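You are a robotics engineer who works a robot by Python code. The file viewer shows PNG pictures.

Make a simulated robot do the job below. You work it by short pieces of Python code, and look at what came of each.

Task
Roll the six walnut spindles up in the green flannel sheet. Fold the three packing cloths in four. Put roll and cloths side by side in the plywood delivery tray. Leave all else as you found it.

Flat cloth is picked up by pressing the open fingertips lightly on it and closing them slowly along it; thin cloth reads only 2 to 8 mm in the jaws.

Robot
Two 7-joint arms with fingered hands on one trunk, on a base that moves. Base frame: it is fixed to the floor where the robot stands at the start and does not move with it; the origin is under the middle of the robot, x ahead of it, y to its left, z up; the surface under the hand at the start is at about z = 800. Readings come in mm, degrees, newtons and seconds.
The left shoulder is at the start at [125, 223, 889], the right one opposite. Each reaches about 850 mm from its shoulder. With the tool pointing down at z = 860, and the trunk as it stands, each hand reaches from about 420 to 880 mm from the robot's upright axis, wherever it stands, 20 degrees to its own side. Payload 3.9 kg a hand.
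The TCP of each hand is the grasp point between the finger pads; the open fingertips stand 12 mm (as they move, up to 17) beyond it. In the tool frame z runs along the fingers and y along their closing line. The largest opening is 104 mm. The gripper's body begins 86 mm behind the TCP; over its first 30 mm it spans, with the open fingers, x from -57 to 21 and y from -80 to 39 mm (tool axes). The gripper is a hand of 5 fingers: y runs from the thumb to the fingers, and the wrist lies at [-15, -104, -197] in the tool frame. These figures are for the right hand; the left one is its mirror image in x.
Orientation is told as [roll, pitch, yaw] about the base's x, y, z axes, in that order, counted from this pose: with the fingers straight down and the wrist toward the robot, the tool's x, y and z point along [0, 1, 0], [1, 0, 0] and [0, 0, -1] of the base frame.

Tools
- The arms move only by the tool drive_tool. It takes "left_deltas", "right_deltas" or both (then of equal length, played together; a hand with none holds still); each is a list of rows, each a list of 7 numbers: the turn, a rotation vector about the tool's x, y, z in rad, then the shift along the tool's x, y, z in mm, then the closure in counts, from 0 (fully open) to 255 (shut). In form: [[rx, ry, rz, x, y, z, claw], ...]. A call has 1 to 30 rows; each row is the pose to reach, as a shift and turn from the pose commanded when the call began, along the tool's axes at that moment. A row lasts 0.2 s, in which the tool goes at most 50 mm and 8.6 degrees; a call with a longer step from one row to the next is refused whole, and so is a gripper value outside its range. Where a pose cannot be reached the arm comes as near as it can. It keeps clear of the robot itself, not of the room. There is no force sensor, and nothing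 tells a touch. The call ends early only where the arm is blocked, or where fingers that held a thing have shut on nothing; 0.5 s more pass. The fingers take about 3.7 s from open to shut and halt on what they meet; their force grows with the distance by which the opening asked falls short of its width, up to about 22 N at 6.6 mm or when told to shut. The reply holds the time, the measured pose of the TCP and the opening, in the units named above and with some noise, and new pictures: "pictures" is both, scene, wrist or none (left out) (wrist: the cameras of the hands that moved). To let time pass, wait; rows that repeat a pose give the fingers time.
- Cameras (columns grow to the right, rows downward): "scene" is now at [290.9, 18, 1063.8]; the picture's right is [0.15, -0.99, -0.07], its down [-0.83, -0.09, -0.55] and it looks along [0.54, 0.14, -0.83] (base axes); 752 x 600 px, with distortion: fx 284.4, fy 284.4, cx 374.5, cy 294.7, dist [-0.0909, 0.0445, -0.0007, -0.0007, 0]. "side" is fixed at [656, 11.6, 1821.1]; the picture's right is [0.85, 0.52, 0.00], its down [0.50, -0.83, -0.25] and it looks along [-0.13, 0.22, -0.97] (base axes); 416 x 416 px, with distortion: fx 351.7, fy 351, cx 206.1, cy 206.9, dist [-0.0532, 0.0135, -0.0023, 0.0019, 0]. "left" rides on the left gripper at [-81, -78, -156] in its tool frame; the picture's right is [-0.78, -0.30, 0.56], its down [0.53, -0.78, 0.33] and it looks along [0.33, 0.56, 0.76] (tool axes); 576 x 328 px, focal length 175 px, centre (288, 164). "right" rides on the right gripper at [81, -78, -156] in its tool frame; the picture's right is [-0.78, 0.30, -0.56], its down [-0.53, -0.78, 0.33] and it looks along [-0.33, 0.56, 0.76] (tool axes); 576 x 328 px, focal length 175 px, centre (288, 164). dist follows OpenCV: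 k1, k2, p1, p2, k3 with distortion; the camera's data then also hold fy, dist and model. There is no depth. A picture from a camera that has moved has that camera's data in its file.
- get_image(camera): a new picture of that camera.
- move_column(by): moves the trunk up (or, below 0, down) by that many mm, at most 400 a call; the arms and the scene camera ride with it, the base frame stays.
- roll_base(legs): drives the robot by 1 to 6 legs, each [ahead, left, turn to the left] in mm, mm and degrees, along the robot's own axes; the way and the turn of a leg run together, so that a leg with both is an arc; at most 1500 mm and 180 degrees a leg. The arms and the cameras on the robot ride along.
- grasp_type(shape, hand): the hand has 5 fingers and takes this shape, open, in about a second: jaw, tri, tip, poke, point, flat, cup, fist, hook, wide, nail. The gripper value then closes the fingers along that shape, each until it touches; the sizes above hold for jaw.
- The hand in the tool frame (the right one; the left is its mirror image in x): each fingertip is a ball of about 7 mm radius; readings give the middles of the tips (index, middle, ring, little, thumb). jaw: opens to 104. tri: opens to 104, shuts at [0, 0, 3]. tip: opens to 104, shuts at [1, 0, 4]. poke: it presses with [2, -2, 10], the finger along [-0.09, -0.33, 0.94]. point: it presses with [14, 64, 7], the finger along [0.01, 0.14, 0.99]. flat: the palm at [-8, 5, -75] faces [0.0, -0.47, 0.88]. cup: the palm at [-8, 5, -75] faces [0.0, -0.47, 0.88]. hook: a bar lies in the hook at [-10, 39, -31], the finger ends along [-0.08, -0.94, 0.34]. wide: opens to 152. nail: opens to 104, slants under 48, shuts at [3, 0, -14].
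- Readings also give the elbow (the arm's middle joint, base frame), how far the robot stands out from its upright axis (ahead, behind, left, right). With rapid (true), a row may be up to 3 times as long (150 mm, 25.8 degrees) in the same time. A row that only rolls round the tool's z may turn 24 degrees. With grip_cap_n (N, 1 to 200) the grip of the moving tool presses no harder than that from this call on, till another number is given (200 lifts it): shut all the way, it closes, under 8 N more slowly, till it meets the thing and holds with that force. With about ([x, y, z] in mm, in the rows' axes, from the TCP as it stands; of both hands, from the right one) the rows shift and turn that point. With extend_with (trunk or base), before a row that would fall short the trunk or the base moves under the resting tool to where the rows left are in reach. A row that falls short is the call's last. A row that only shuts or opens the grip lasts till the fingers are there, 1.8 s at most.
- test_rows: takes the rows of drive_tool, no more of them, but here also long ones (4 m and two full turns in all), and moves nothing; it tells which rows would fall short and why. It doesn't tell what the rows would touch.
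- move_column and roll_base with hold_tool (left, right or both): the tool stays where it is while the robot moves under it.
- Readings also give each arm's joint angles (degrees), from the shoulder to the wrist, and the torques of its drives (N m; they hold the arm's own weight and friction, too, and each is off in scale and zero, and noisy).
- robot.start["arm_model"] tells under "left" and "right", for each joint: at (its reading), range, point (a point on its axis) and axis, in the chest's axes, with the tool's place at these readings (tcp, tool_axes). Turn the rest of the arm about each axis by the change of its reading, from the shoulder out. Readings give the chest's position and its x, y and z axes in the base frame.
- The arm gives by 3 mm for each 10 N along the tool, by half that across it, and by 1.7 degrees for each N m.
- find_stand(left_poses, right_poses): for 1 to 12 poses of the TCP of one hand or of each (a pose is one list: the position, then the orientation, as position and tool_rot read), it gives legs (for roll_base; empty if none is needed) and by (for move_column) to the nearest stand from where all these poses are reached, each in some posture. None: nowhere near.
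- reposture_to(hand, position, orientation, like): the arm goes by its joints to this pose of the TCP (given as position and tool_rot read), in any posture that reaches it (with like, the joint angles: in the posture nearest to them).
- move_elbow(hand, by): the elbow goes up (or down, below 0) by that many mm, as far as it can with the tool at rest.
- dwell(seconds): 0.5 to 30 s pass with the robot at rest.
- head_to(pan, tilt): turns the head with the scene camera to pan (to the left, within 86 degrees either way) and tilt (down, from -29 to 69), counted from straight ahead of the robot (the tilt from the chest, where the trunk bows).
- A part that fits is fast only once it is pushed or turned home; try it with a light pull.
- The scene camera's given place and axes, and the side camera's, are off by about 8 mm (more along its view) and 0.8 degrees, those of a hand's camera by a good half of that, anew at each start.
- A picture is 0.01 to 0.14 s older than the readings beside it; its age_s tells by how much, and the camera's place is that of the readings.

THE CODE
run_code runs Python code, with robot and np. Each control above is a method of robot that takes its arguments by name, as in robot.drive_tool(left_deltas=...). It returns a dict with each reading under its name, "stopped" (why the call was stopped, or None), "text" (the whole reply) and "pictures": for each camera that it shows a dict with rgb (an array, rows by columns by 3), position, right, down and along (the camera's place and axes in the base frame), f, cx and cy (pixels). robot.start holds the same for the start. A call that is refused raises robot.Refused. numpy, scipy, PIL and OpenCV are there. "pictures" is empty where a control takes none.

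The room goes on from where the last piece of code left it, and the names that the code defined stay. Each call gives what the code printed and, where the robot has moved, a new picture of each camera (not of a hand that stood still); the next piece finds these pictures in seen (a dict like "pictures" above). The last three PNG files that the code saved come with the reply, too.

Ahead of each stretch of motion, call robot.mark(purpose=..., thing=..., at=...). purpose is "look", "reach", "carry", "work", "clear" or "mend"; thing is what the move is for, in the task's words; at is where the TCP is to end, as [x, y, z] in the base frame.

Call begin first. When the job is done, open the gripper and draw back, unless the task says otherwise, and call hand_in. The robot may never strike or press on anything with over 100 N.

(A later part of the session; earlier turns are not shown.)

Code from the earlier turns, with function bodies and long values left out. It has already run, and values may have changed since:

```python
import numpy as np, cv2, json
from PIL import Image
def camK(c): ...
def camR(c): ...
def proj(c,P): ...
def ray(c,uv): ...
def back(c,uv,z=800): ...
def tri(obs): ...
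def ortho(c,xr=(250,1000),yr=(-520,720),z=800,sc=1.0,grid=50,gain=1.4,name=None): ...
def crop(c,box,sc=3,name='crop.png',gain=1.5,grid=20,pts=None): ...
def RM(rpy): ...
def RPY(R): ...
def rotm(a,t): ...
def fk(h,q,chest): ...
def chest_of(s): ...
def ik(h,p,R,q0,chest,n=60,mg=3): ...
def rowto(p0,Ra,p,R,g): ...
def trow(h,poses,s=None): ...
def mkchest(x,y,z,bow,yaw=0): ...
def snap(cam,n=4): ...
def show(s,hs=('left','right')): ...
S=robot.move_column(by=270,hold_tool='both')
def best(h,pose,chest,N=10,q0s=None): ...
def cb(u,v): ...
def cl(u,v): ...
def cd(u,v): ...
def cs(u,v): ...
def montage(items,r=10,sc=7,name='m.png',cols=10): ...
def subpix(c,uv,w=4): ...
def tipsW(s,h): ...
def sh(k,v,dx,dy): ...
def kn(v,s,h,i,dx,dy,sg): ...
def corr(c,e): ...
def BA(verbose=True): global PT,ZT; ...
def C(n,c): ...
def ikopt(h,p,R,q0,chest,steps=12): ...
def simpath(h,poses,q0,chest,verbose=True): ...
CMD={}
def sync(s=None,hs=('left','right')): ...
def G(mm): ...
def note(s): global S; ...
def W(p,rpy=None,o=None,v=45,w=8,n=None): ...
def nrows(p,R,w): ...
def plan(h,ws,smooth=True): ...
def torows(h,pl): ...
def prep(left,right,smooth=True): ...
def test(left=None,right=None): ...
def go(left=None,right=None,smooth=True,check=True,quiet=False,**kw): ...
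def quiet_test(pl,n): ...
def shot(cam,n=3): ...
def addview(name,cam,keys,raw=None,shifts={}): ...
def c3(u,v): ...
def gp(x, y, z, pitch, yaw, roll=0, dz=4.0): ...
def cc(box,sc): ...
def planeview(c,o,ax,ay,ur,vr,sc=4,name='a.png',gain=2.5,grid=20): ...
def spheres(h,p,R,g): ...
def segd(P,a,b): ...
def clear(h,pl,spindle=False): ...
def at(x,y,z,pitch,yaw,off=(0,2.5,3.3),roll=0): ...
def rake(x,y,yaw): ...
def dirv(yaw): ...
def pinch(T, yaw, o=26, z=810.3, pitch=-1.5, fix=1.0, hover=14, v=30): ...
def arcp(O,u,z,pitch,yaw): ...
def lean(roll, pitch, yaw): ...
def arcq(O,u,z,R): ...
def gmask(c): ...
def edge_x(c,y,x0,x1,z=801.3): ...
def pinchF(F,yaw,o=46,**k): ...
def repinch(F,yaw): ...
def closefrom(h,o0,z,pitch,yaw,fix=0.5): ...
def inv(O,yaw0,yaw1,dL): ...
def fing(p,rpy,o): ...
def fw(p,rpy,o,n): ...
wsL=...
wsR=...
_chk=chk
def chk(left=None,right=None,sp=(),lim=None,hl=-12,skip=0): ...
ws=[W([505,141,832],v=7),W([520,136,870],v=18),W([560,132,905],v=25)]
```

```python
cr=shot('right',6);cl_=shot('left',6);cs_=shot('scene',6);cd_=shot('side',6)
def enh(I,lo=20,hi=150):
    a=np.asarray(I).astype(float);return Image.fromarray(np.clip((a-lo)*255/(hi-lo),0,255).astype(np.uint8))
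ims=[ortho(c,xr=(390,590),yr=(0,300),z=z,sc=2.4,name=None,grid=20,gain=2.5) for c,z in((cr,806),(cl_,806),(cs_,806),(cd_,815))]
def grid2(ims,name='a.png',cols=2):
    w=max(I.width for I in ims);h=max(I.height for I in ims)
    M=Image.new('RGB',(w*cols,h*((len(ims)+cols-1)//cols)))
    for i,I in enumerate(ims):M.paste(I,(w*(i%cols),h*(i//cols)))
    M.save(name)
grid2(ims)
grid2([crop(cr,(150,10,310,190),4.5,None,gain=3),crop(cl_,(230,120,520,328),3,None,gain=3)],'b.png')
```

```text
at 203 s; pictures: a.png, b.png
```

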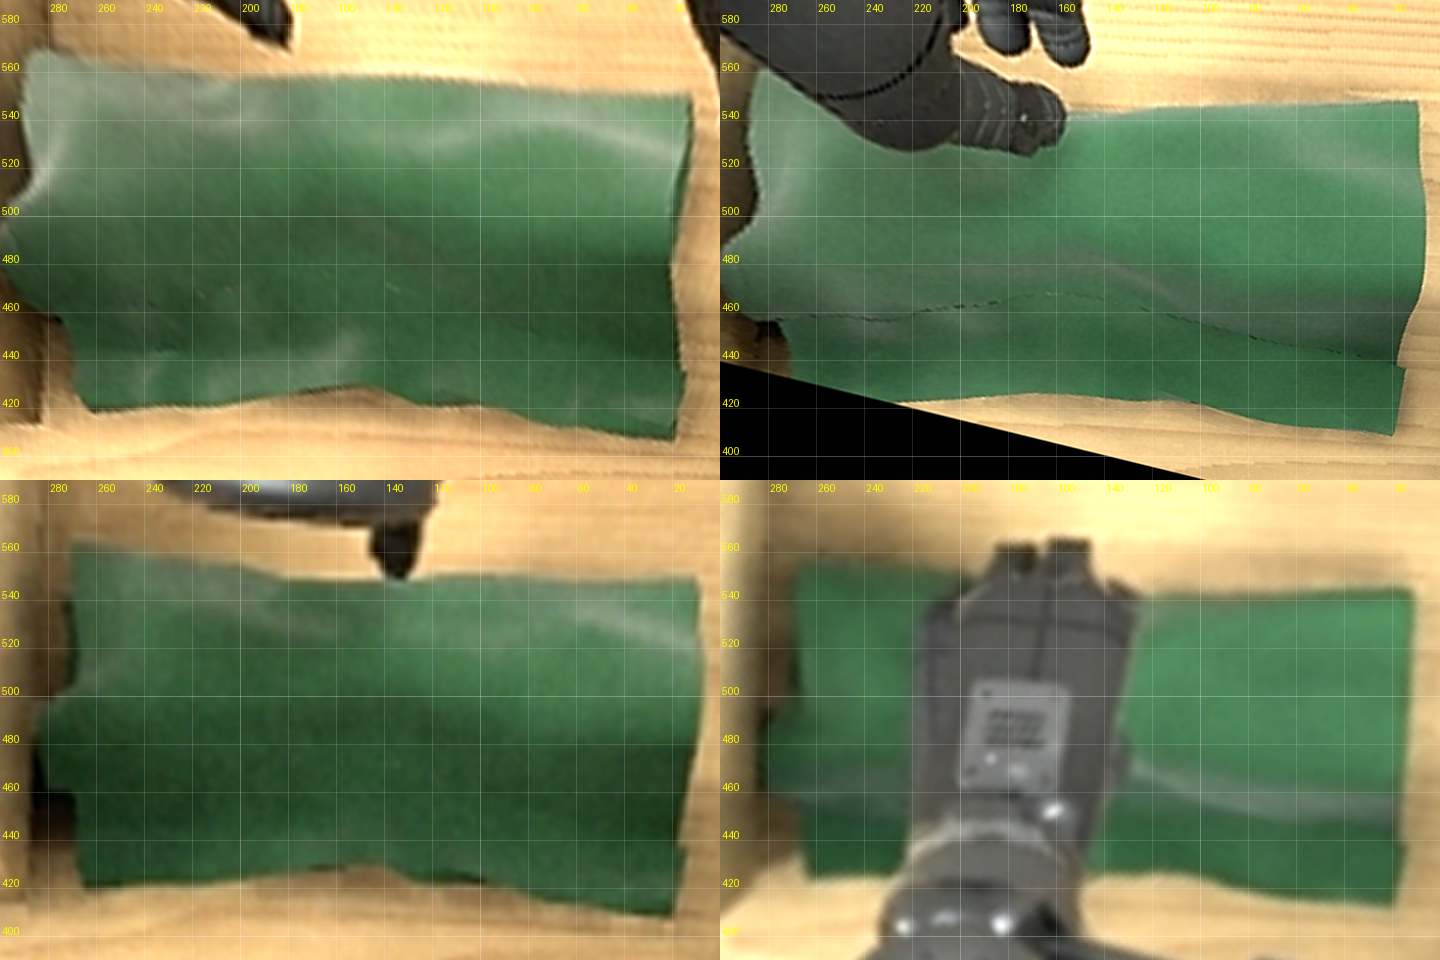

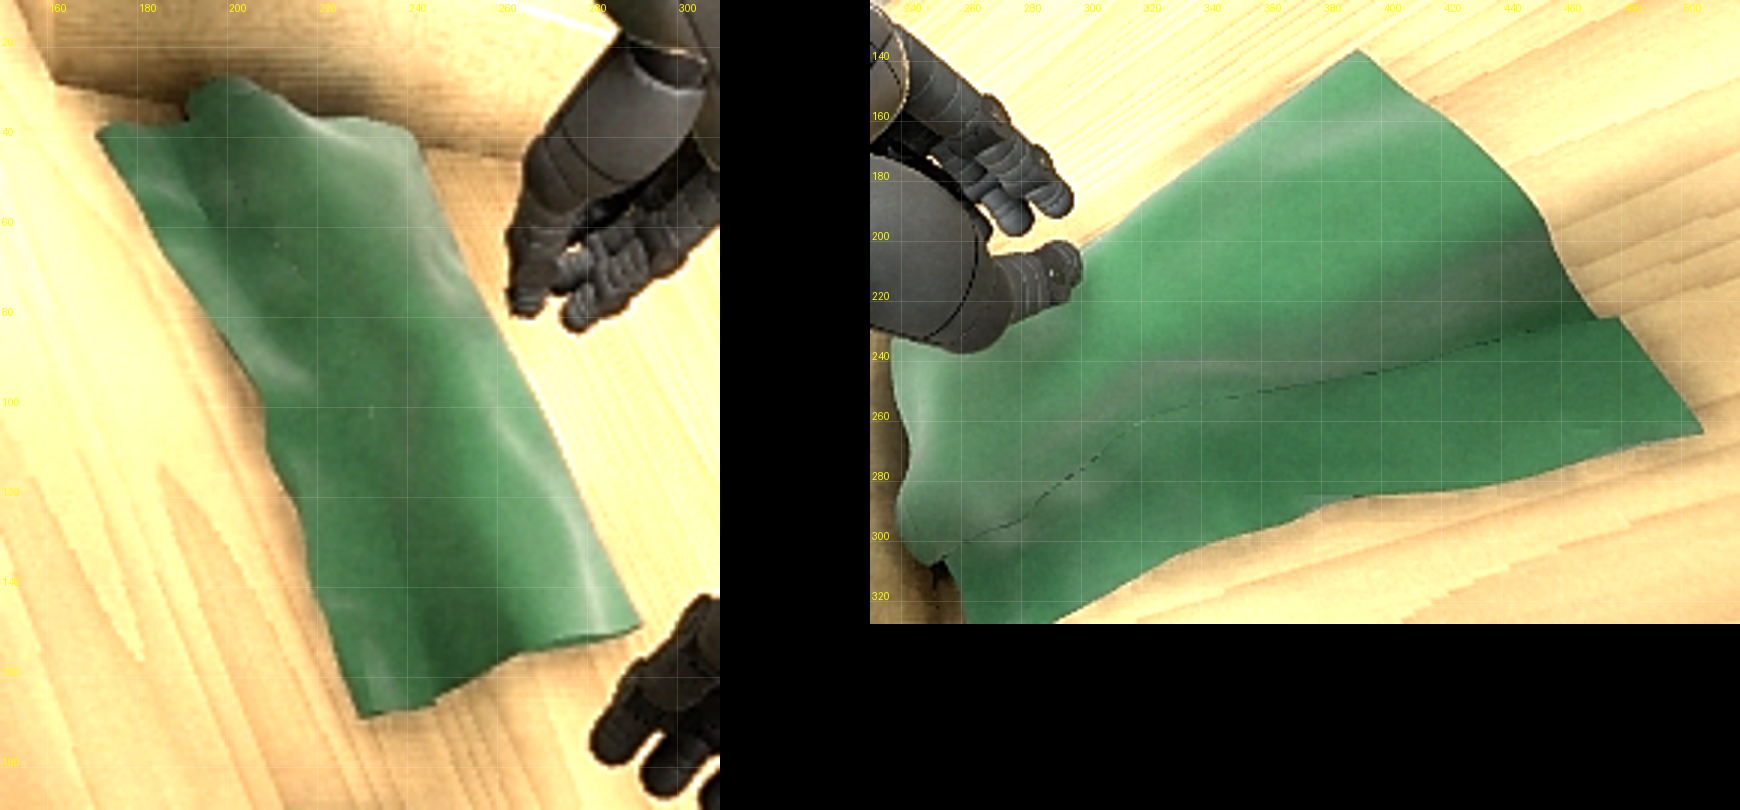

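```python
def thumbw(p,rpy,o,**k):
    R=RM(rpy);return W(np.array(p,float)-R@np.array([0,-(o/2+7.5),3]),rpy,o=o,**k)
sync(S,['left']);CMD['left'][2]=G(18)
rp=[0,-25,-4]
ws=[thumbw([463,146,852],rp,88,n=13),thumbw([462,146,824],rp,88,n=3),thumbw([459,146,812],rp,88,n=2),thumbw([450,146,809.4],rp,88,n=1),thumbw([400,149,809.2],[0,-28,-4],88,n=6),thumbw([398,149,825],[0,-25,-4],92,n=2),W([501,143,868],[0,-3,-4],o=100,n=4)]
if chk(ws):
    robot.mark(purpose='work',thing='tail of the flannel sheet (stroke it flat)',at=list(ws[4]['p']))
    go(ws,smooth=False,grip_cap_n=200)
    cr=shot('right',4);cl_=shot('left',4)
    grid2([crop(cr,(130,10,310,190),4.5,None,gain=3),crop(cl_,(230,80,576,328),3,None,gain=3)],'b.png')
```

```text
left {'tray': (89.9, 20), 'wall': (247.7, 1), 'table': (1.3, 25)}
hands 53 
31 rows: every row is in reach
left t 210.3 [501.0, 142.8, 867.7] err [ 0.  -0.2 -0.3] [-0.2, -2.9, -4.1] open 99.5 q [75, 24, -99, 114, 30, -83, 94] tq [15.21, 0.4, 6.62, 1.42, -0.98, 0.1, 0.05]
at 210 s; pictures: scene, left, side
```

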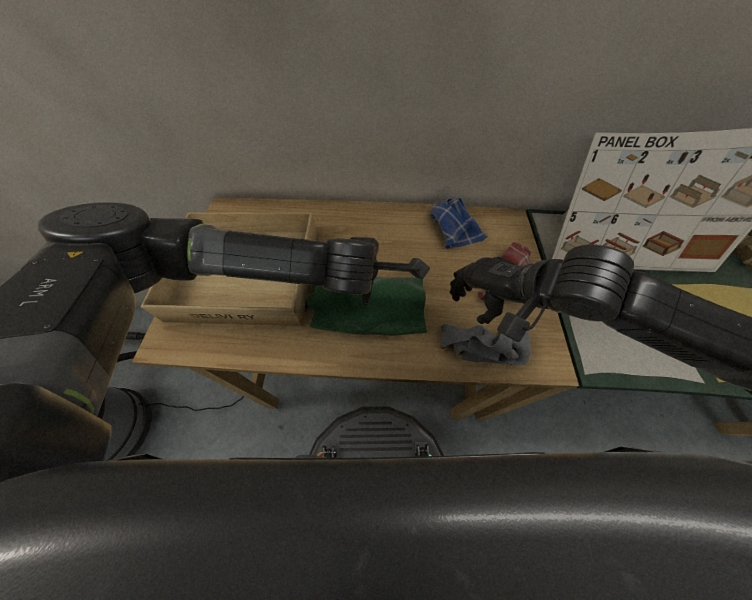

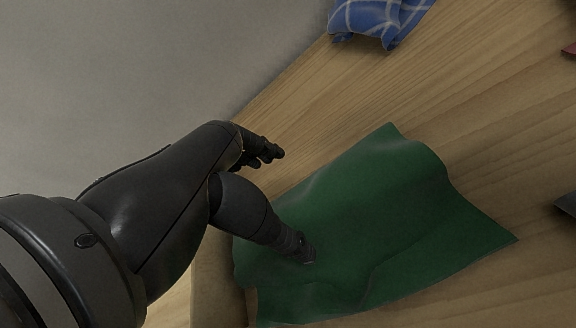

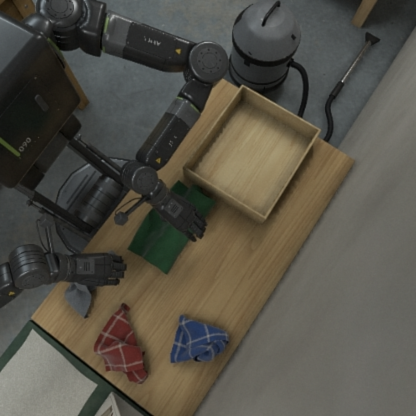

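```python
cs_=shot('scene',6);cd_=shot('side',6)
ims=[ortho(c,xr=(370,570),yr=(0,300),z=z,sc=2.4,name=None,grid=20,gain=2.5) for c,z in((cr,806),(cl_,806),(cs_,806),(cd_,815))]
grid2(ims,'a.png')
grid2([crop(cr,(130,10,310,190),4.5,None,gain=3),crop(cl_,(230,80,576,328),3,None,gain=3)],'c.png')
```

```text
at 210 s; pictures: a.png
```

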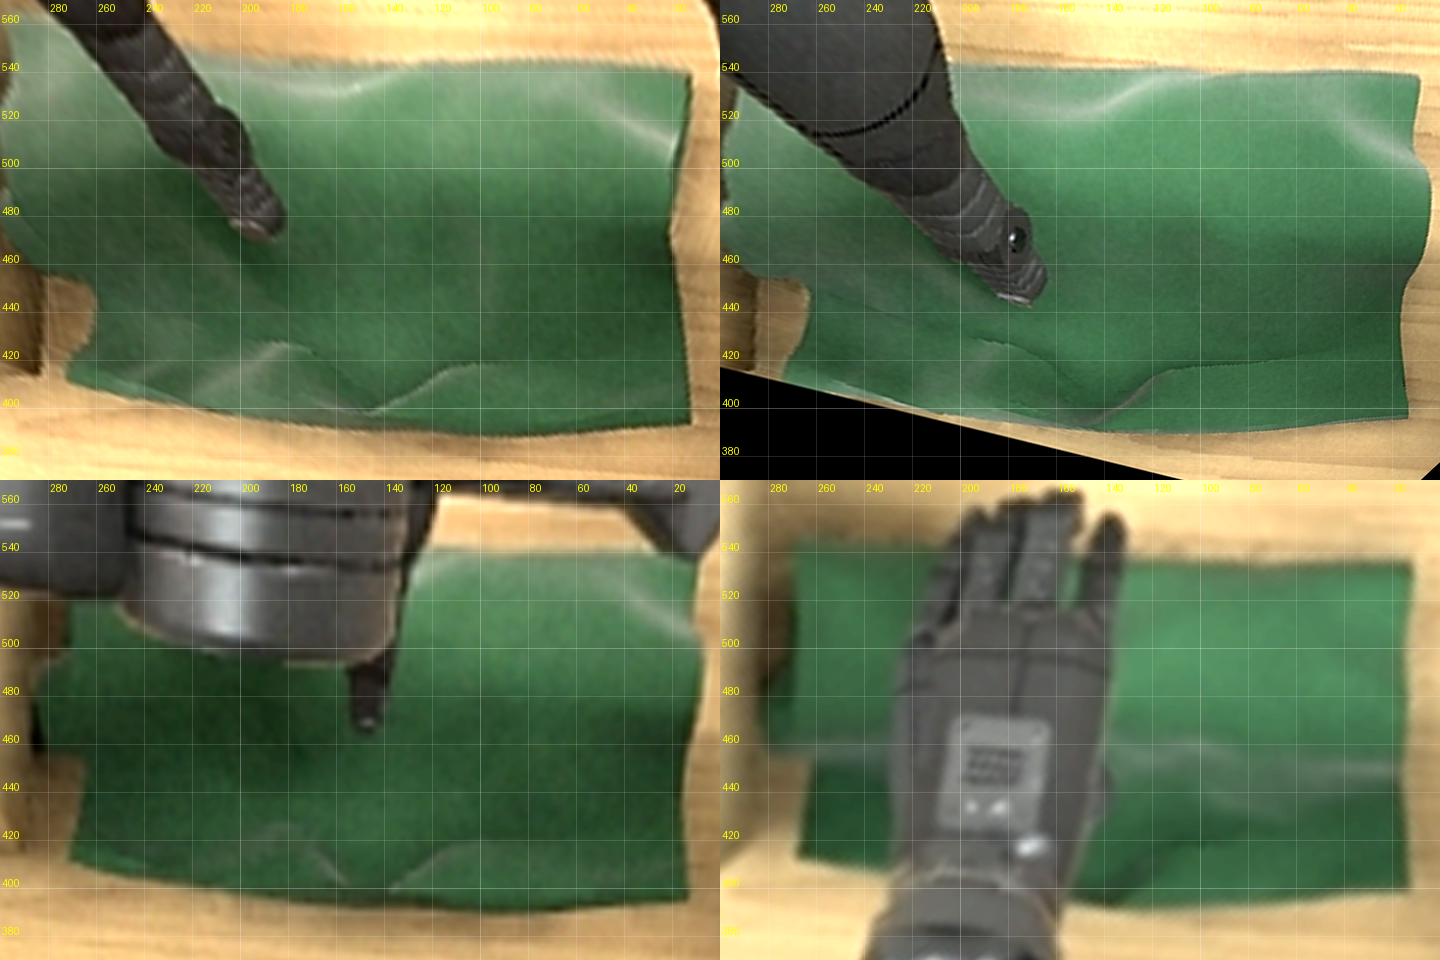

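```python
ws=[W([494,143,840],[0,-1,-3],o=100,v=15),W([494,143,814.3],[0,-0.5,-3],o=100,v=10)]
if chk(ws):
    robot.mark(purpose='reach',thing='roll of spindles',at=[490,143,813])
    go(ws)
    go([W([491,143,813.6],o=76,n=5),W([490,143,812.8],o=64,n=3)],grip_cap_n=16);print(S['left_fingertips'])
    go([W(None,o=0,n=1)]);print(S['left_fingertips'])
    cr=shot('right');cl_=shot('left')
    grid2([crop(cr,(130,10,310,190),4.5,None,gain=3),crop(cl_,(180,80,576,328),2.6,None,gain=3)],'a.png')
```

```text
left {'tray': (91.3, 5), 'wall': (250.3, 1), 'table': (3.1, 5)}
hands 46 
5 rows: every row is in reach
left t 211.9 [493.6, 143.3, 814.6] err [-0.4  0.3  0.3] [-0.2, -0.8, -3.1] open 99.4 q [70, 23, -102, 109, 26, -79, 96] tq [14.47, -0.4, 6.11, 1.23, -0.92, 0.11, 0.03]
left t 215.3 [490.0, 143.0, 812.6] err [ 0.   0.  -0.2] [0.0, -0.6, -3.1] open 68.0 q [70, 23, -102, 110, 26, -80, 96] tq [15.23, -0.38, 6.52, 1.43, -0.65, 0.14, 0.08]
[[-6.2, 44.4, 3.4], [11.8, 42.8, 4.0], [28.1, 42.5, -0.9], [42.3, 39.6, -11.9], [-0.4, -37.9, 3.3]]
left t 216.1 [490.2, 143.0, 812.7] err [ 0.2  0.  -0.1] [0.0, -0.6, -3.1] open 67.3 q [70, 23, -102, 110, 26, -80, 96] tq [14.91, -0.08, 6.55, 1.64, -0.72, 0.09, 0.1]
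[[-5.7, 42.7, 4.0], [11.8, 42.8, 4.0], [28.4, 42.0, -0.3], [41.7, 38.4, -13.0], [-0.4, -37.9, 3.3]]
at 218 s; pictures: scene, left, side
```

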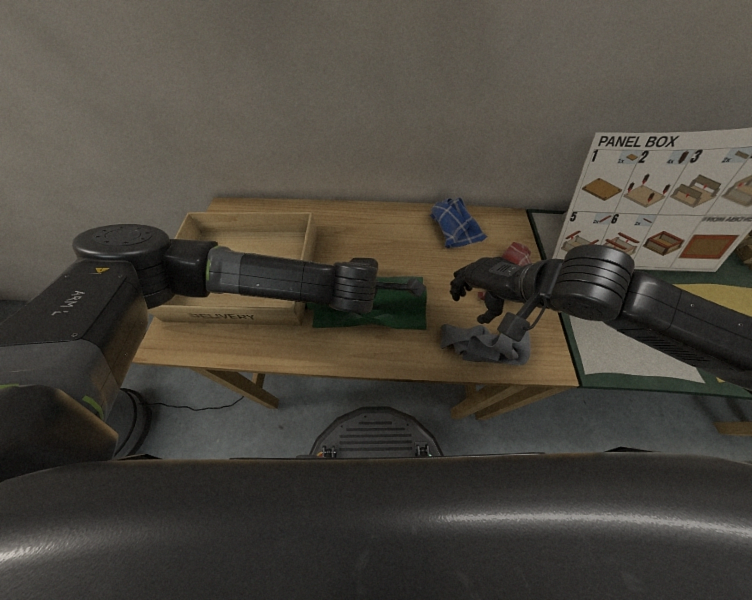

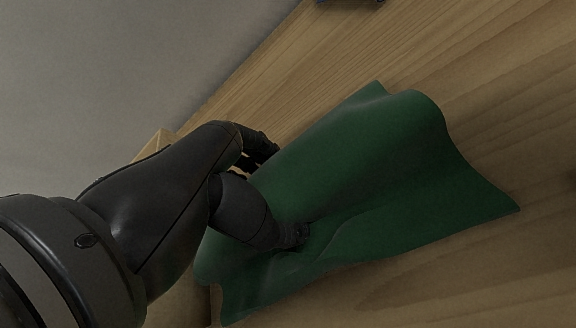

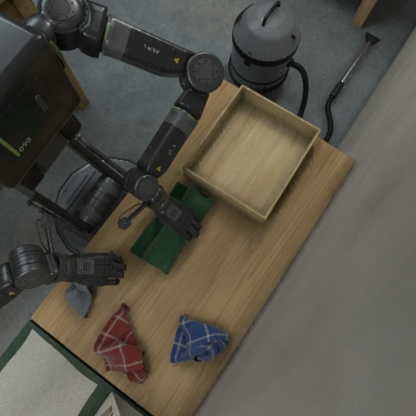

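```python
robot.mark(purpose='work',thing='roll of spindles (tuck its tail under)',at=[500,135,840])
go([W([490,142,822],n=3),W([494,137,838],n=3)]);print(S['left_fingertips'])
cr=shot('right');cl_=shot('left')
grid2([crop(cr,(130,10,310,190),4,None,gain=3),crop(cl_,(180,60,576,328),2,None,gain=3)],'a.png')
```

```text
left t 219.7 [493.6, 136.9, 837.8] err [-0.4 -0.1 -0.2] [-0.2, -0.5, -3.1] open 66.8 q [73, 22, -101, 111, 29, -82, 96] tq [16.36, -0.69, 7.29, 1.19, -0.88, -0.05, 0.01]
[[-5.7, 42.7, 4.0], [11.1, 43.3, 3.4], [28.4, 42.0, -0.3], [43.9, 37.7, -13.3], [-1.3, -39.2, 3.1]]
at 220 s; pictures: scene, left, side, a.png
```

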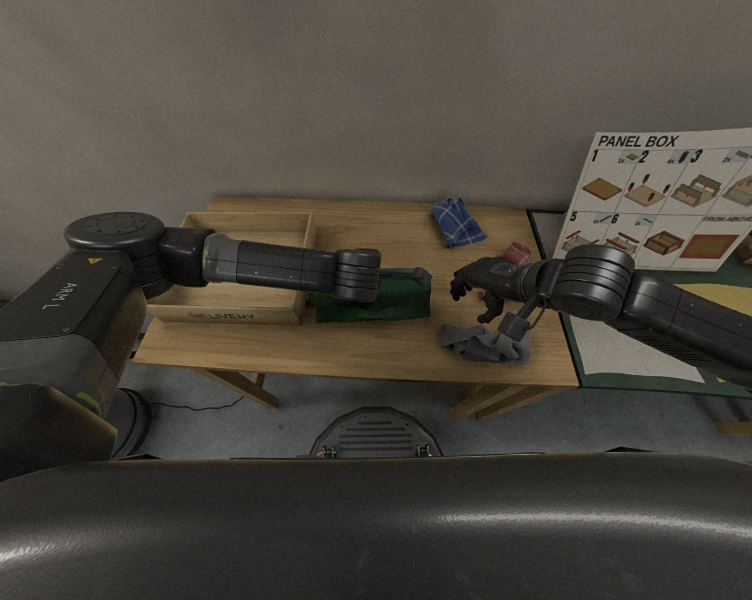

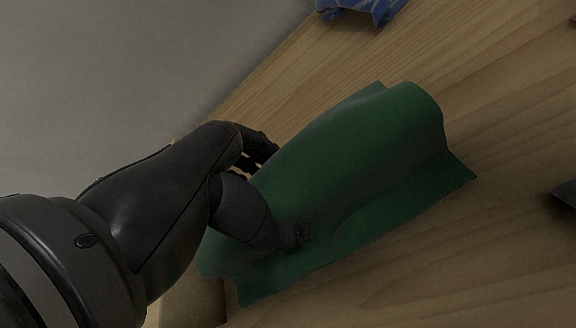

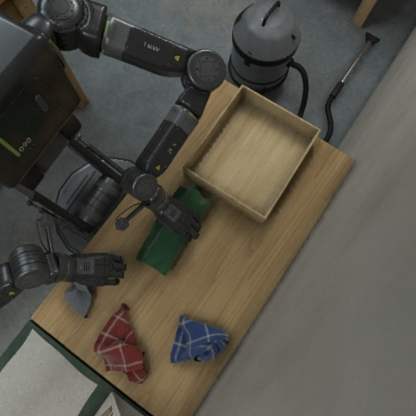

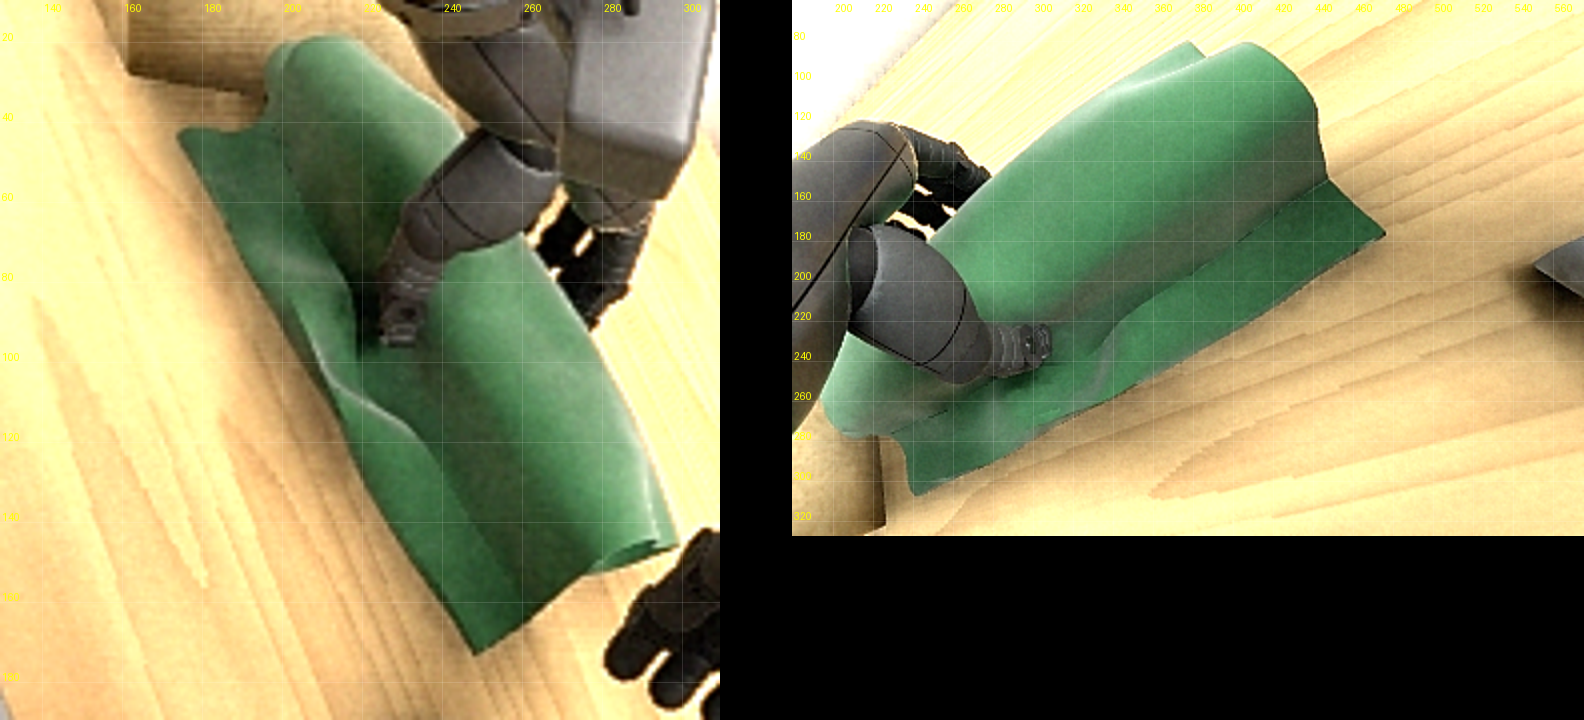

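```python
c=shot('scene',3);s_=shot('side',3)
Image.fromarray(np.clip(c['rgb']*1.4,0,255).astype(np.uint8)).resize((1128,900)).save('a.png')
ortho(s_,xr=(250,900),yr=(-400,700),z=801,sc=1.3,name='b.png')
cl=shot('left',3)
Image.fromarray(np.clip(cl['rgb']*1.3,0,255).astype(np.uint8)).resize((1152,656)).save('c.png')
```

```text
at 220 s; pictures: a.png, b.png, c.png
```

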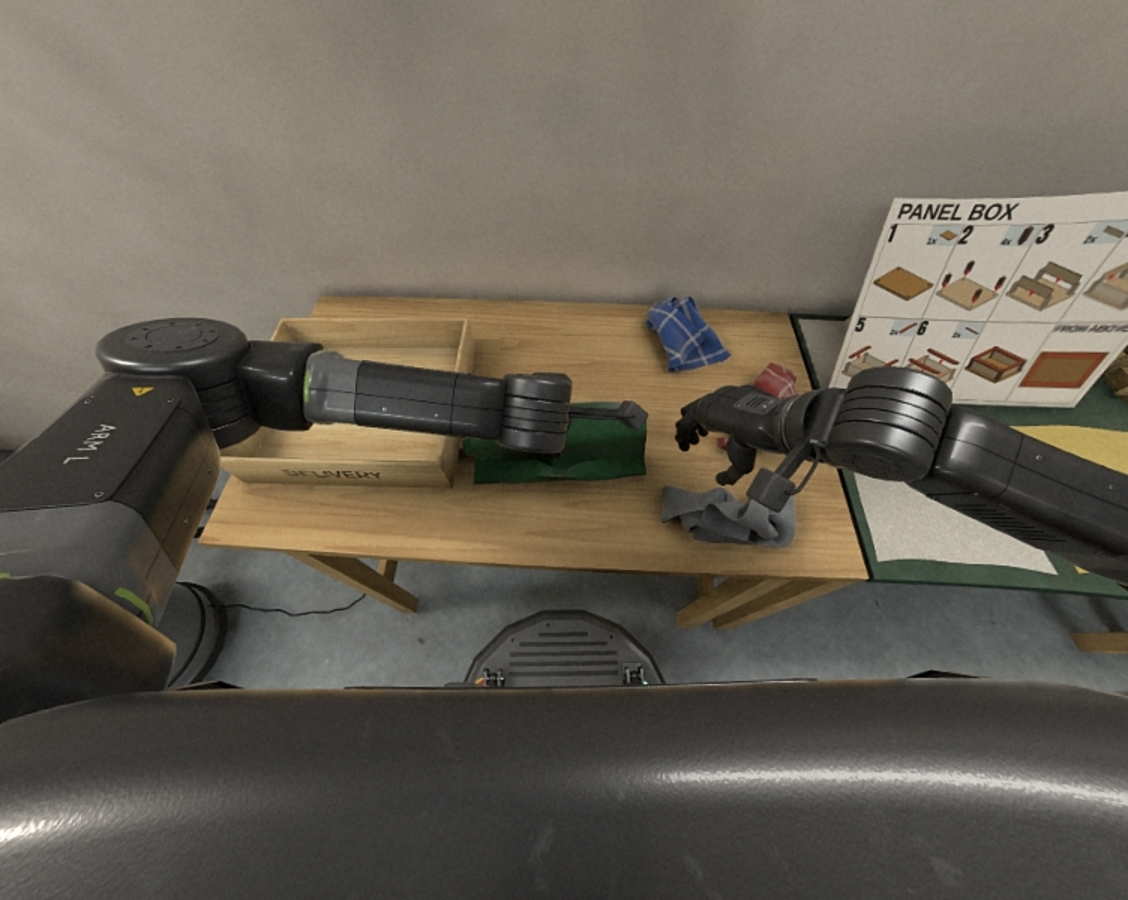

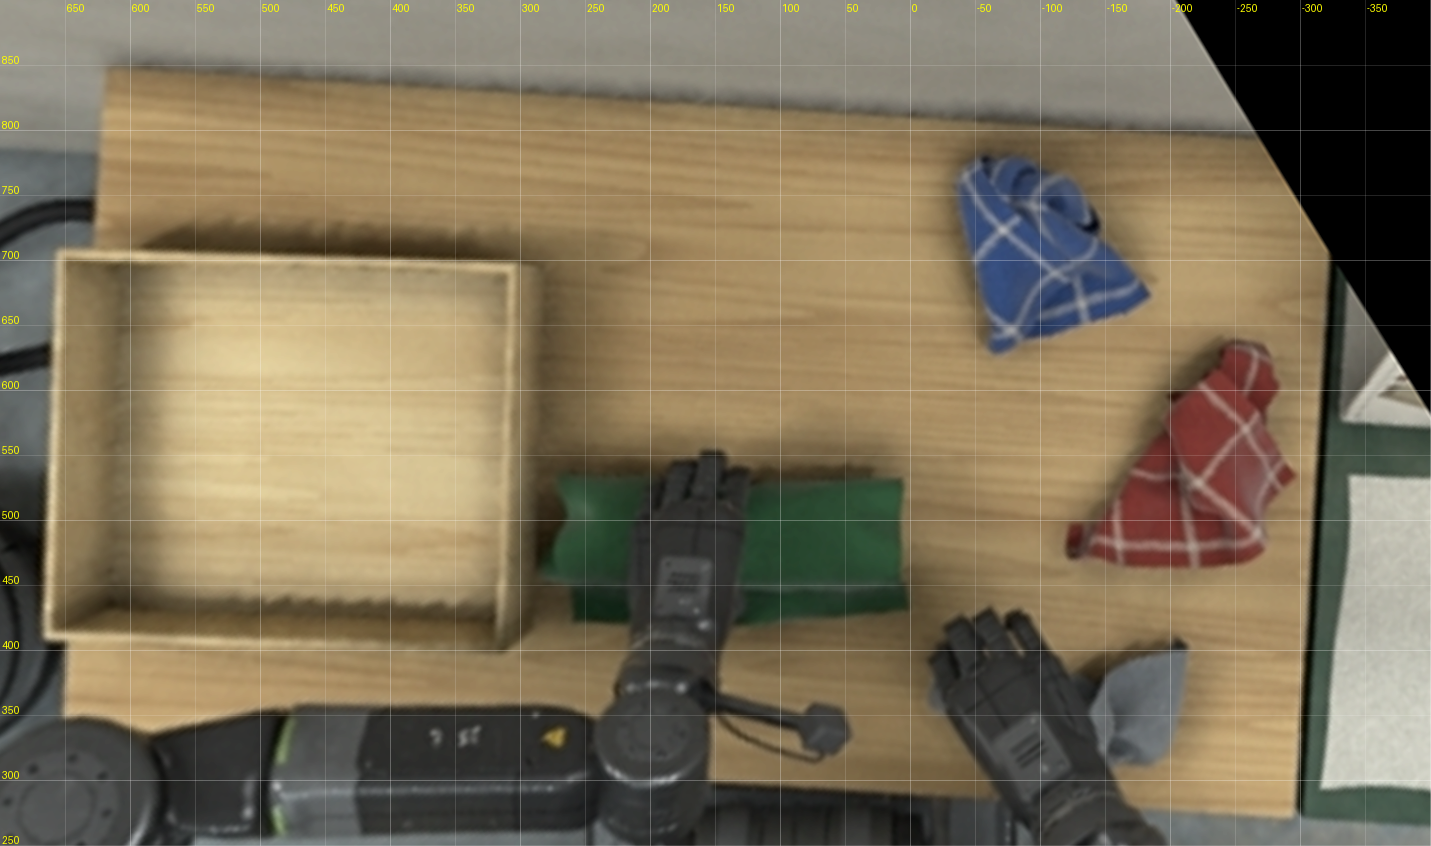

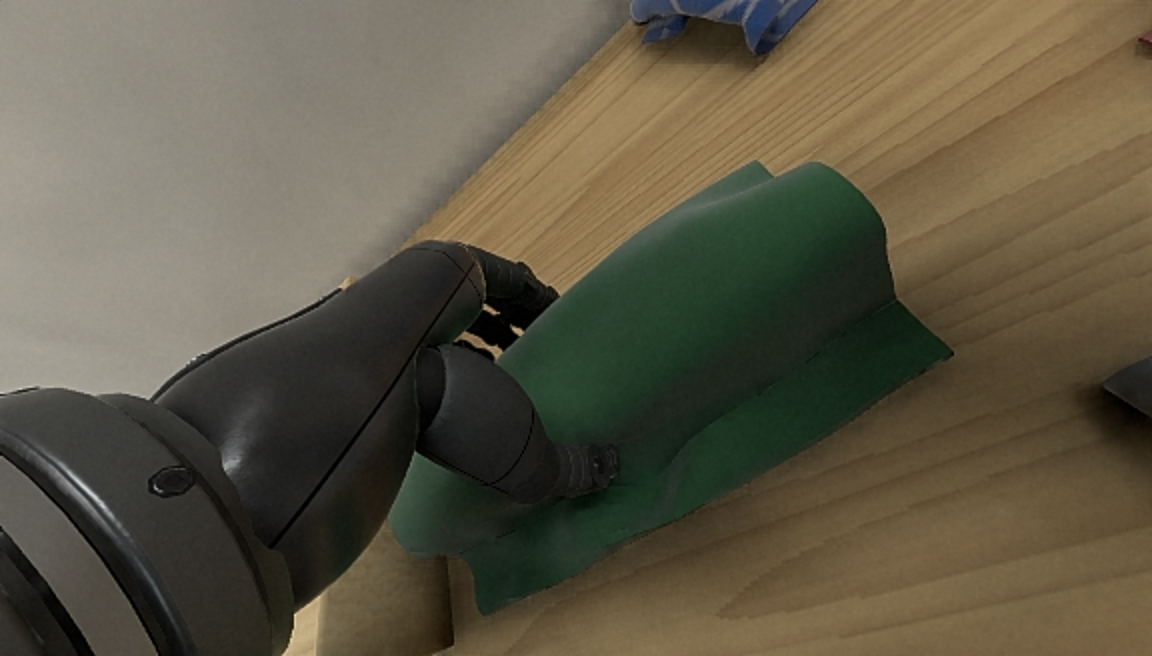

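```python
print(CMD['left'])
ws=[W([500,128,865],[0,-0.5,-3],v=8),W([540,122,900],[0,-0.5,-3],v=14),W([735,122,905],[0,-0.5,-3],v=22)]
print(chk(left=ws))
robot.mark(purpose="work",thing="green flannel sheet roll",at=[735,122,905])
go(left=ws,grip_cap_n=16)
cl=shot('left',3);cr=shot('right',3);c=shot('scene',3)
Image.fromarray(np.clip(cl['rgb']*1.4,0,255).astype(np.uint8)).resize((1152,656)).save('a.png')
Image.fromarray(np.clip(cr['rgb']*1.4,0,255).astype(np.uint8)).resize((1152,656)).save('b.png')
crop(c,(250,170,600,400),sc=4,name='c.png',grid=0)
```

```text
[array([494., 137., 838.]), array([[ 5.23359562e-02,  9.98591510e-01,  8.71457608e-03],
       [ 9.98629535e-01, -5.23339635e-02, -4.56711580e-04],
       [-3.87876875e-20,  8.72653550e-03, -9.99961923e-01]]), 255.0]
left {'tray': (99.4, 1), 'wall': (45.0, 17), 'table': (29.8, 1)}
hands 42 
17 rows: every row is in reach
True
left t 224.1 [735.2, 123.0, 905.6] err [0.2 1.  0.6] [-0.1, -0.4, -3.1] open 66.8 q [81, 4, -90, 51, 53, -58, 55] tq [21.52, -0.27, 5.57, 0.31, -0.74, 0.66, 0.1]
at 226 s; pictures: scene, left, side, a.png, b.png, c.png
```

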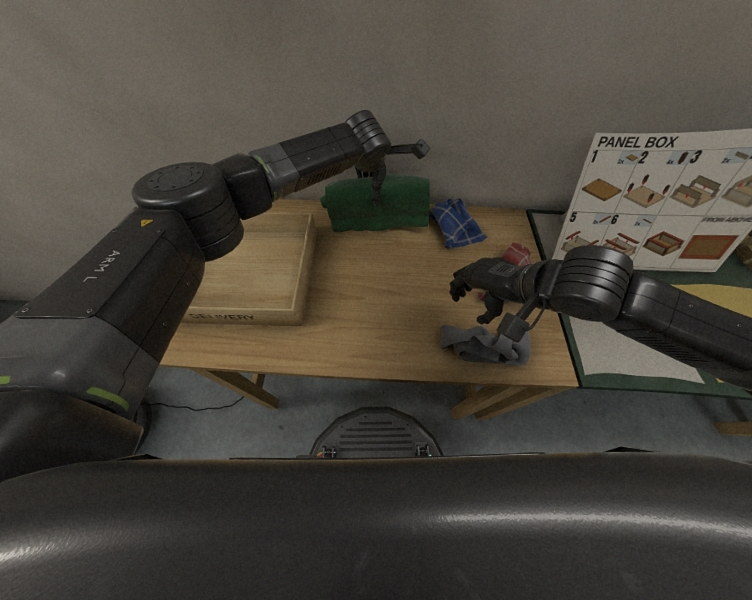

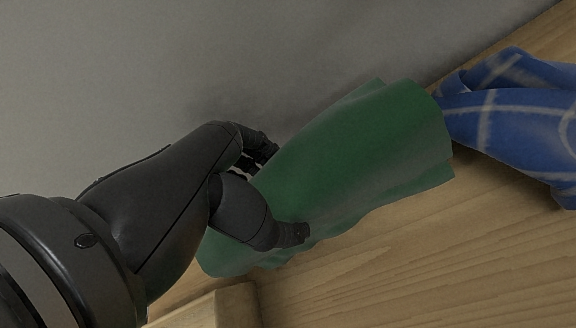

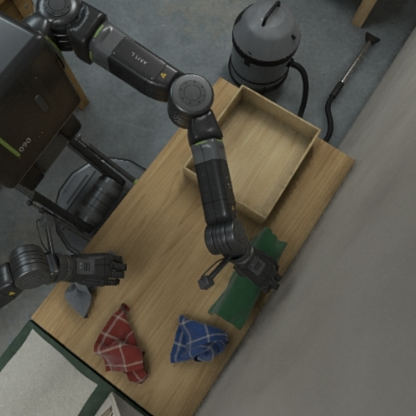

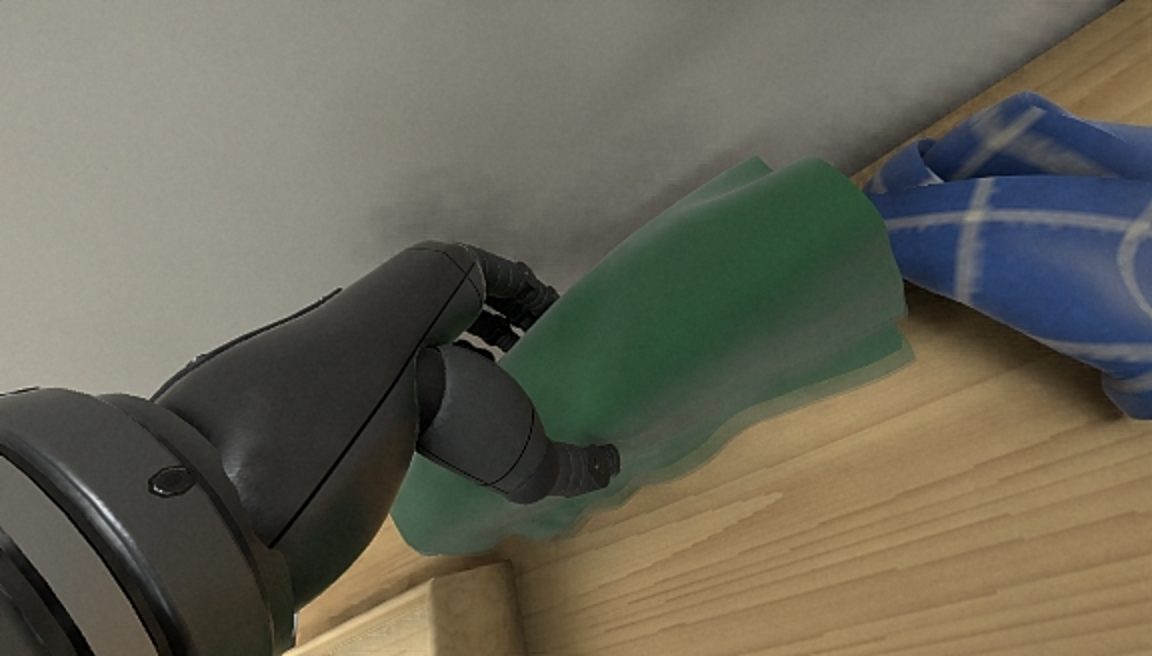

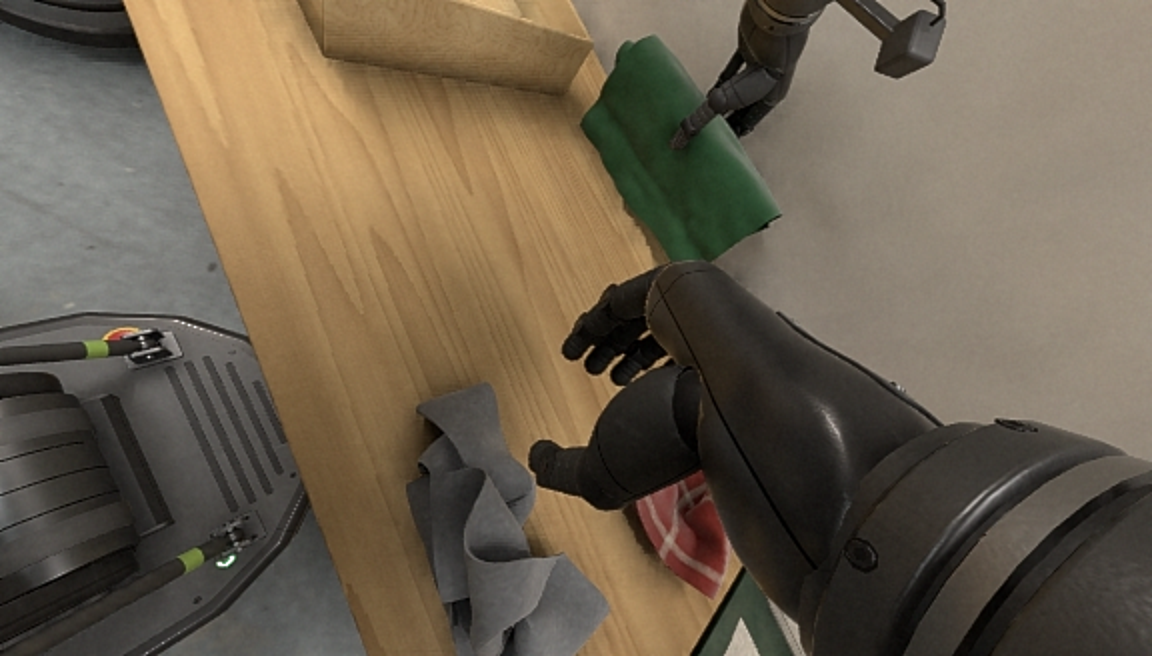

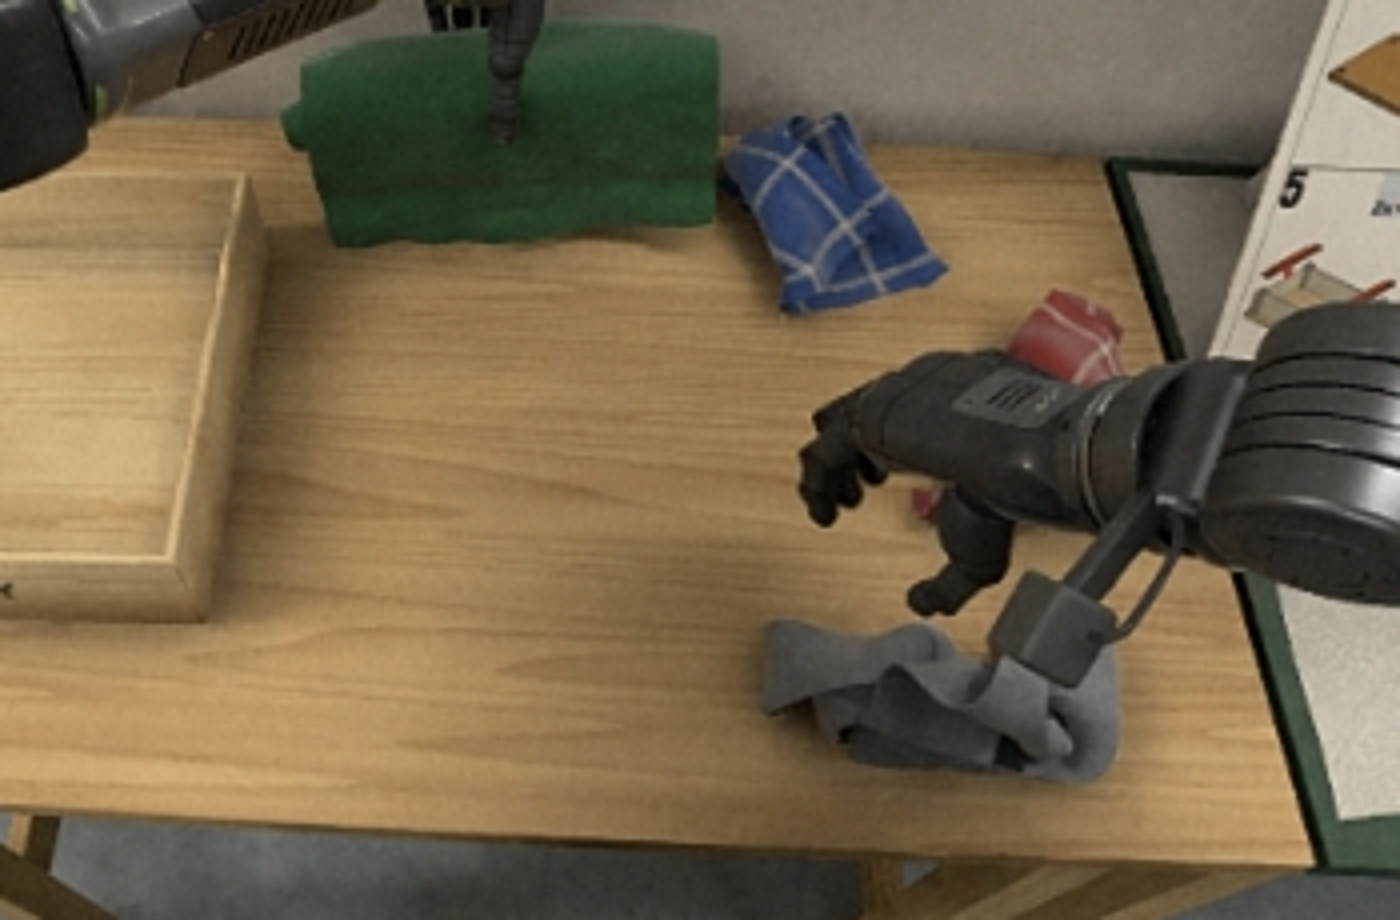

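```python
cl=shot('left',3);cr=shot('right',3);c=shot('scene',3)
crop(c,(310,160,450,250),sc=8,name='a.png',grid=10,gain=2.2)
crop(cr,(270,5,410,150),sc=7,name='b.png',grid=10,gain=2.2)
print(tri([(c,(334,231)),(cr,(290.5,62))]))
```

```text
(array([695.84204753, 233.38273327, 805.73275575]), [1.1, 1.1])
at 230 s; pictures: a.png, b.png
```

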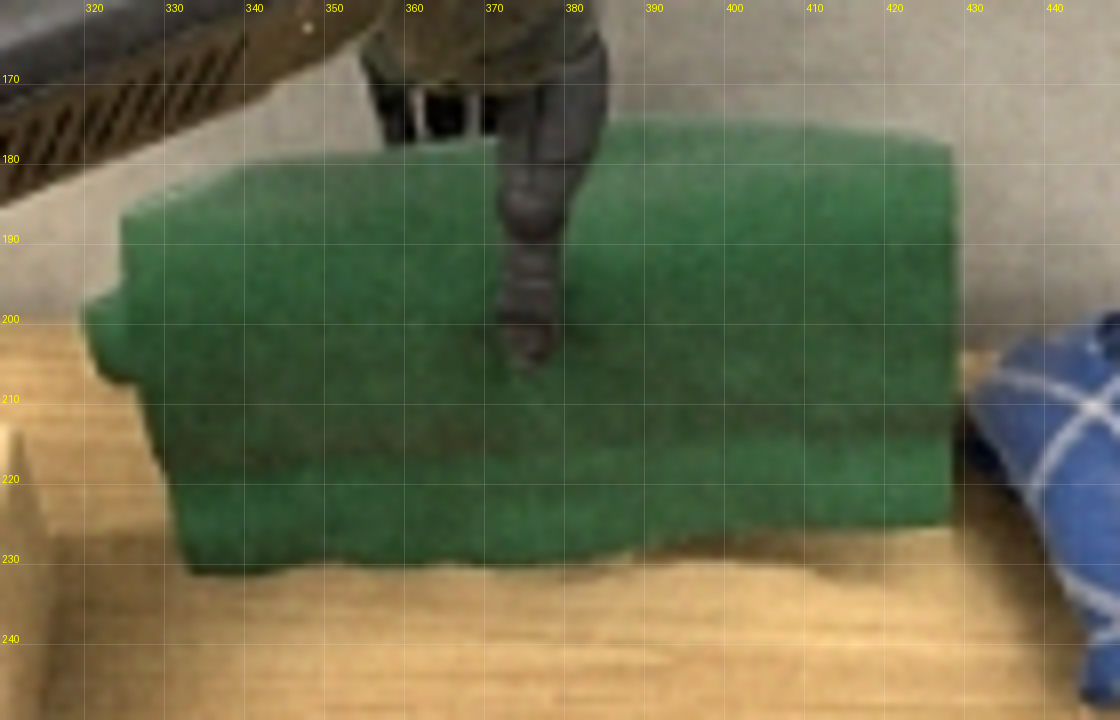

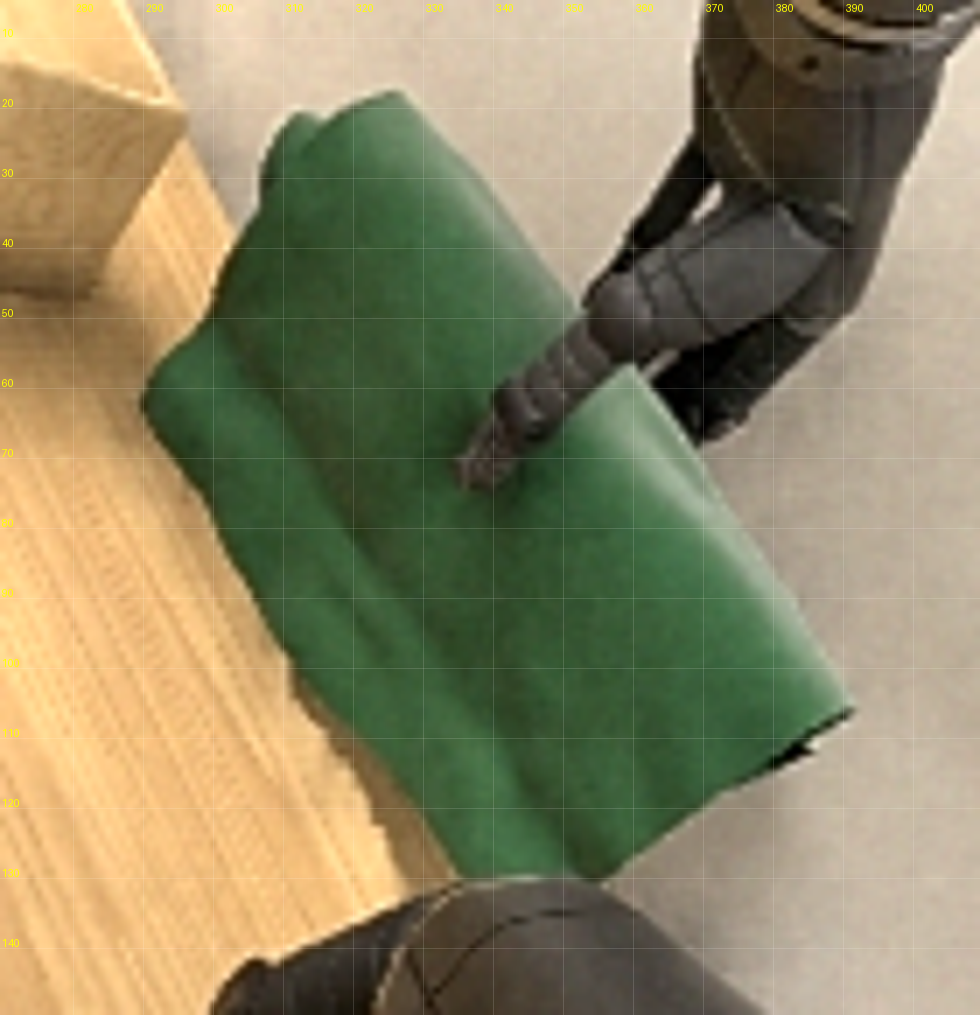

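```python
rp=[0,-0.5,-3]
ws=[W([715,122,896],rp,v=12),W([690,122,878],rp,v=14),W([650,122,838],rp,v=14),W([634,122,820],rp,v=10)]
print(chk(left=ws))
robot.mark(purpose="work",thing="green flannel sheet roll",at=[630,122,814.5])
go(left=ws+[W([630,122,814.5],rp,v=4)],grip_cap_n=16)
cl=shot('left',3);cr=shot('right',3);c=shot('scene',3);s_=shot('side',3)
Image.fromarray(np.clip(cl['rgb']*1.4,0,255).astype(np.uint8)).resize((1152,656)).save('a.png')
crop(c,(290,180,500,300),sc=6,name='b.png',grid=0,gain=2)
ortho(s_,xr=(500,800),yr=(-100,350),z=815,sc=2.5,name='c.png',gain=2)
```

```text
left {'tray': (108.0, 9), 'wall': (50.0, 1), 'table': (8.4, 13)}
hands 88 
13 rows: every row is in reach
True
left t 233.6 [630.8, 122.2, 815.5] err [0.8 0.2 1. ] [0.0, -0.6, -3.1] open 66.6 q [72, 13, -96, 78, 36, -63, 78] tq [17.56, -0.42, 6.18, 1.03, -0.6, 0.16, 0.14]
at 236 s; pictures: scene, left, side, a.png, b.png, c.png
```

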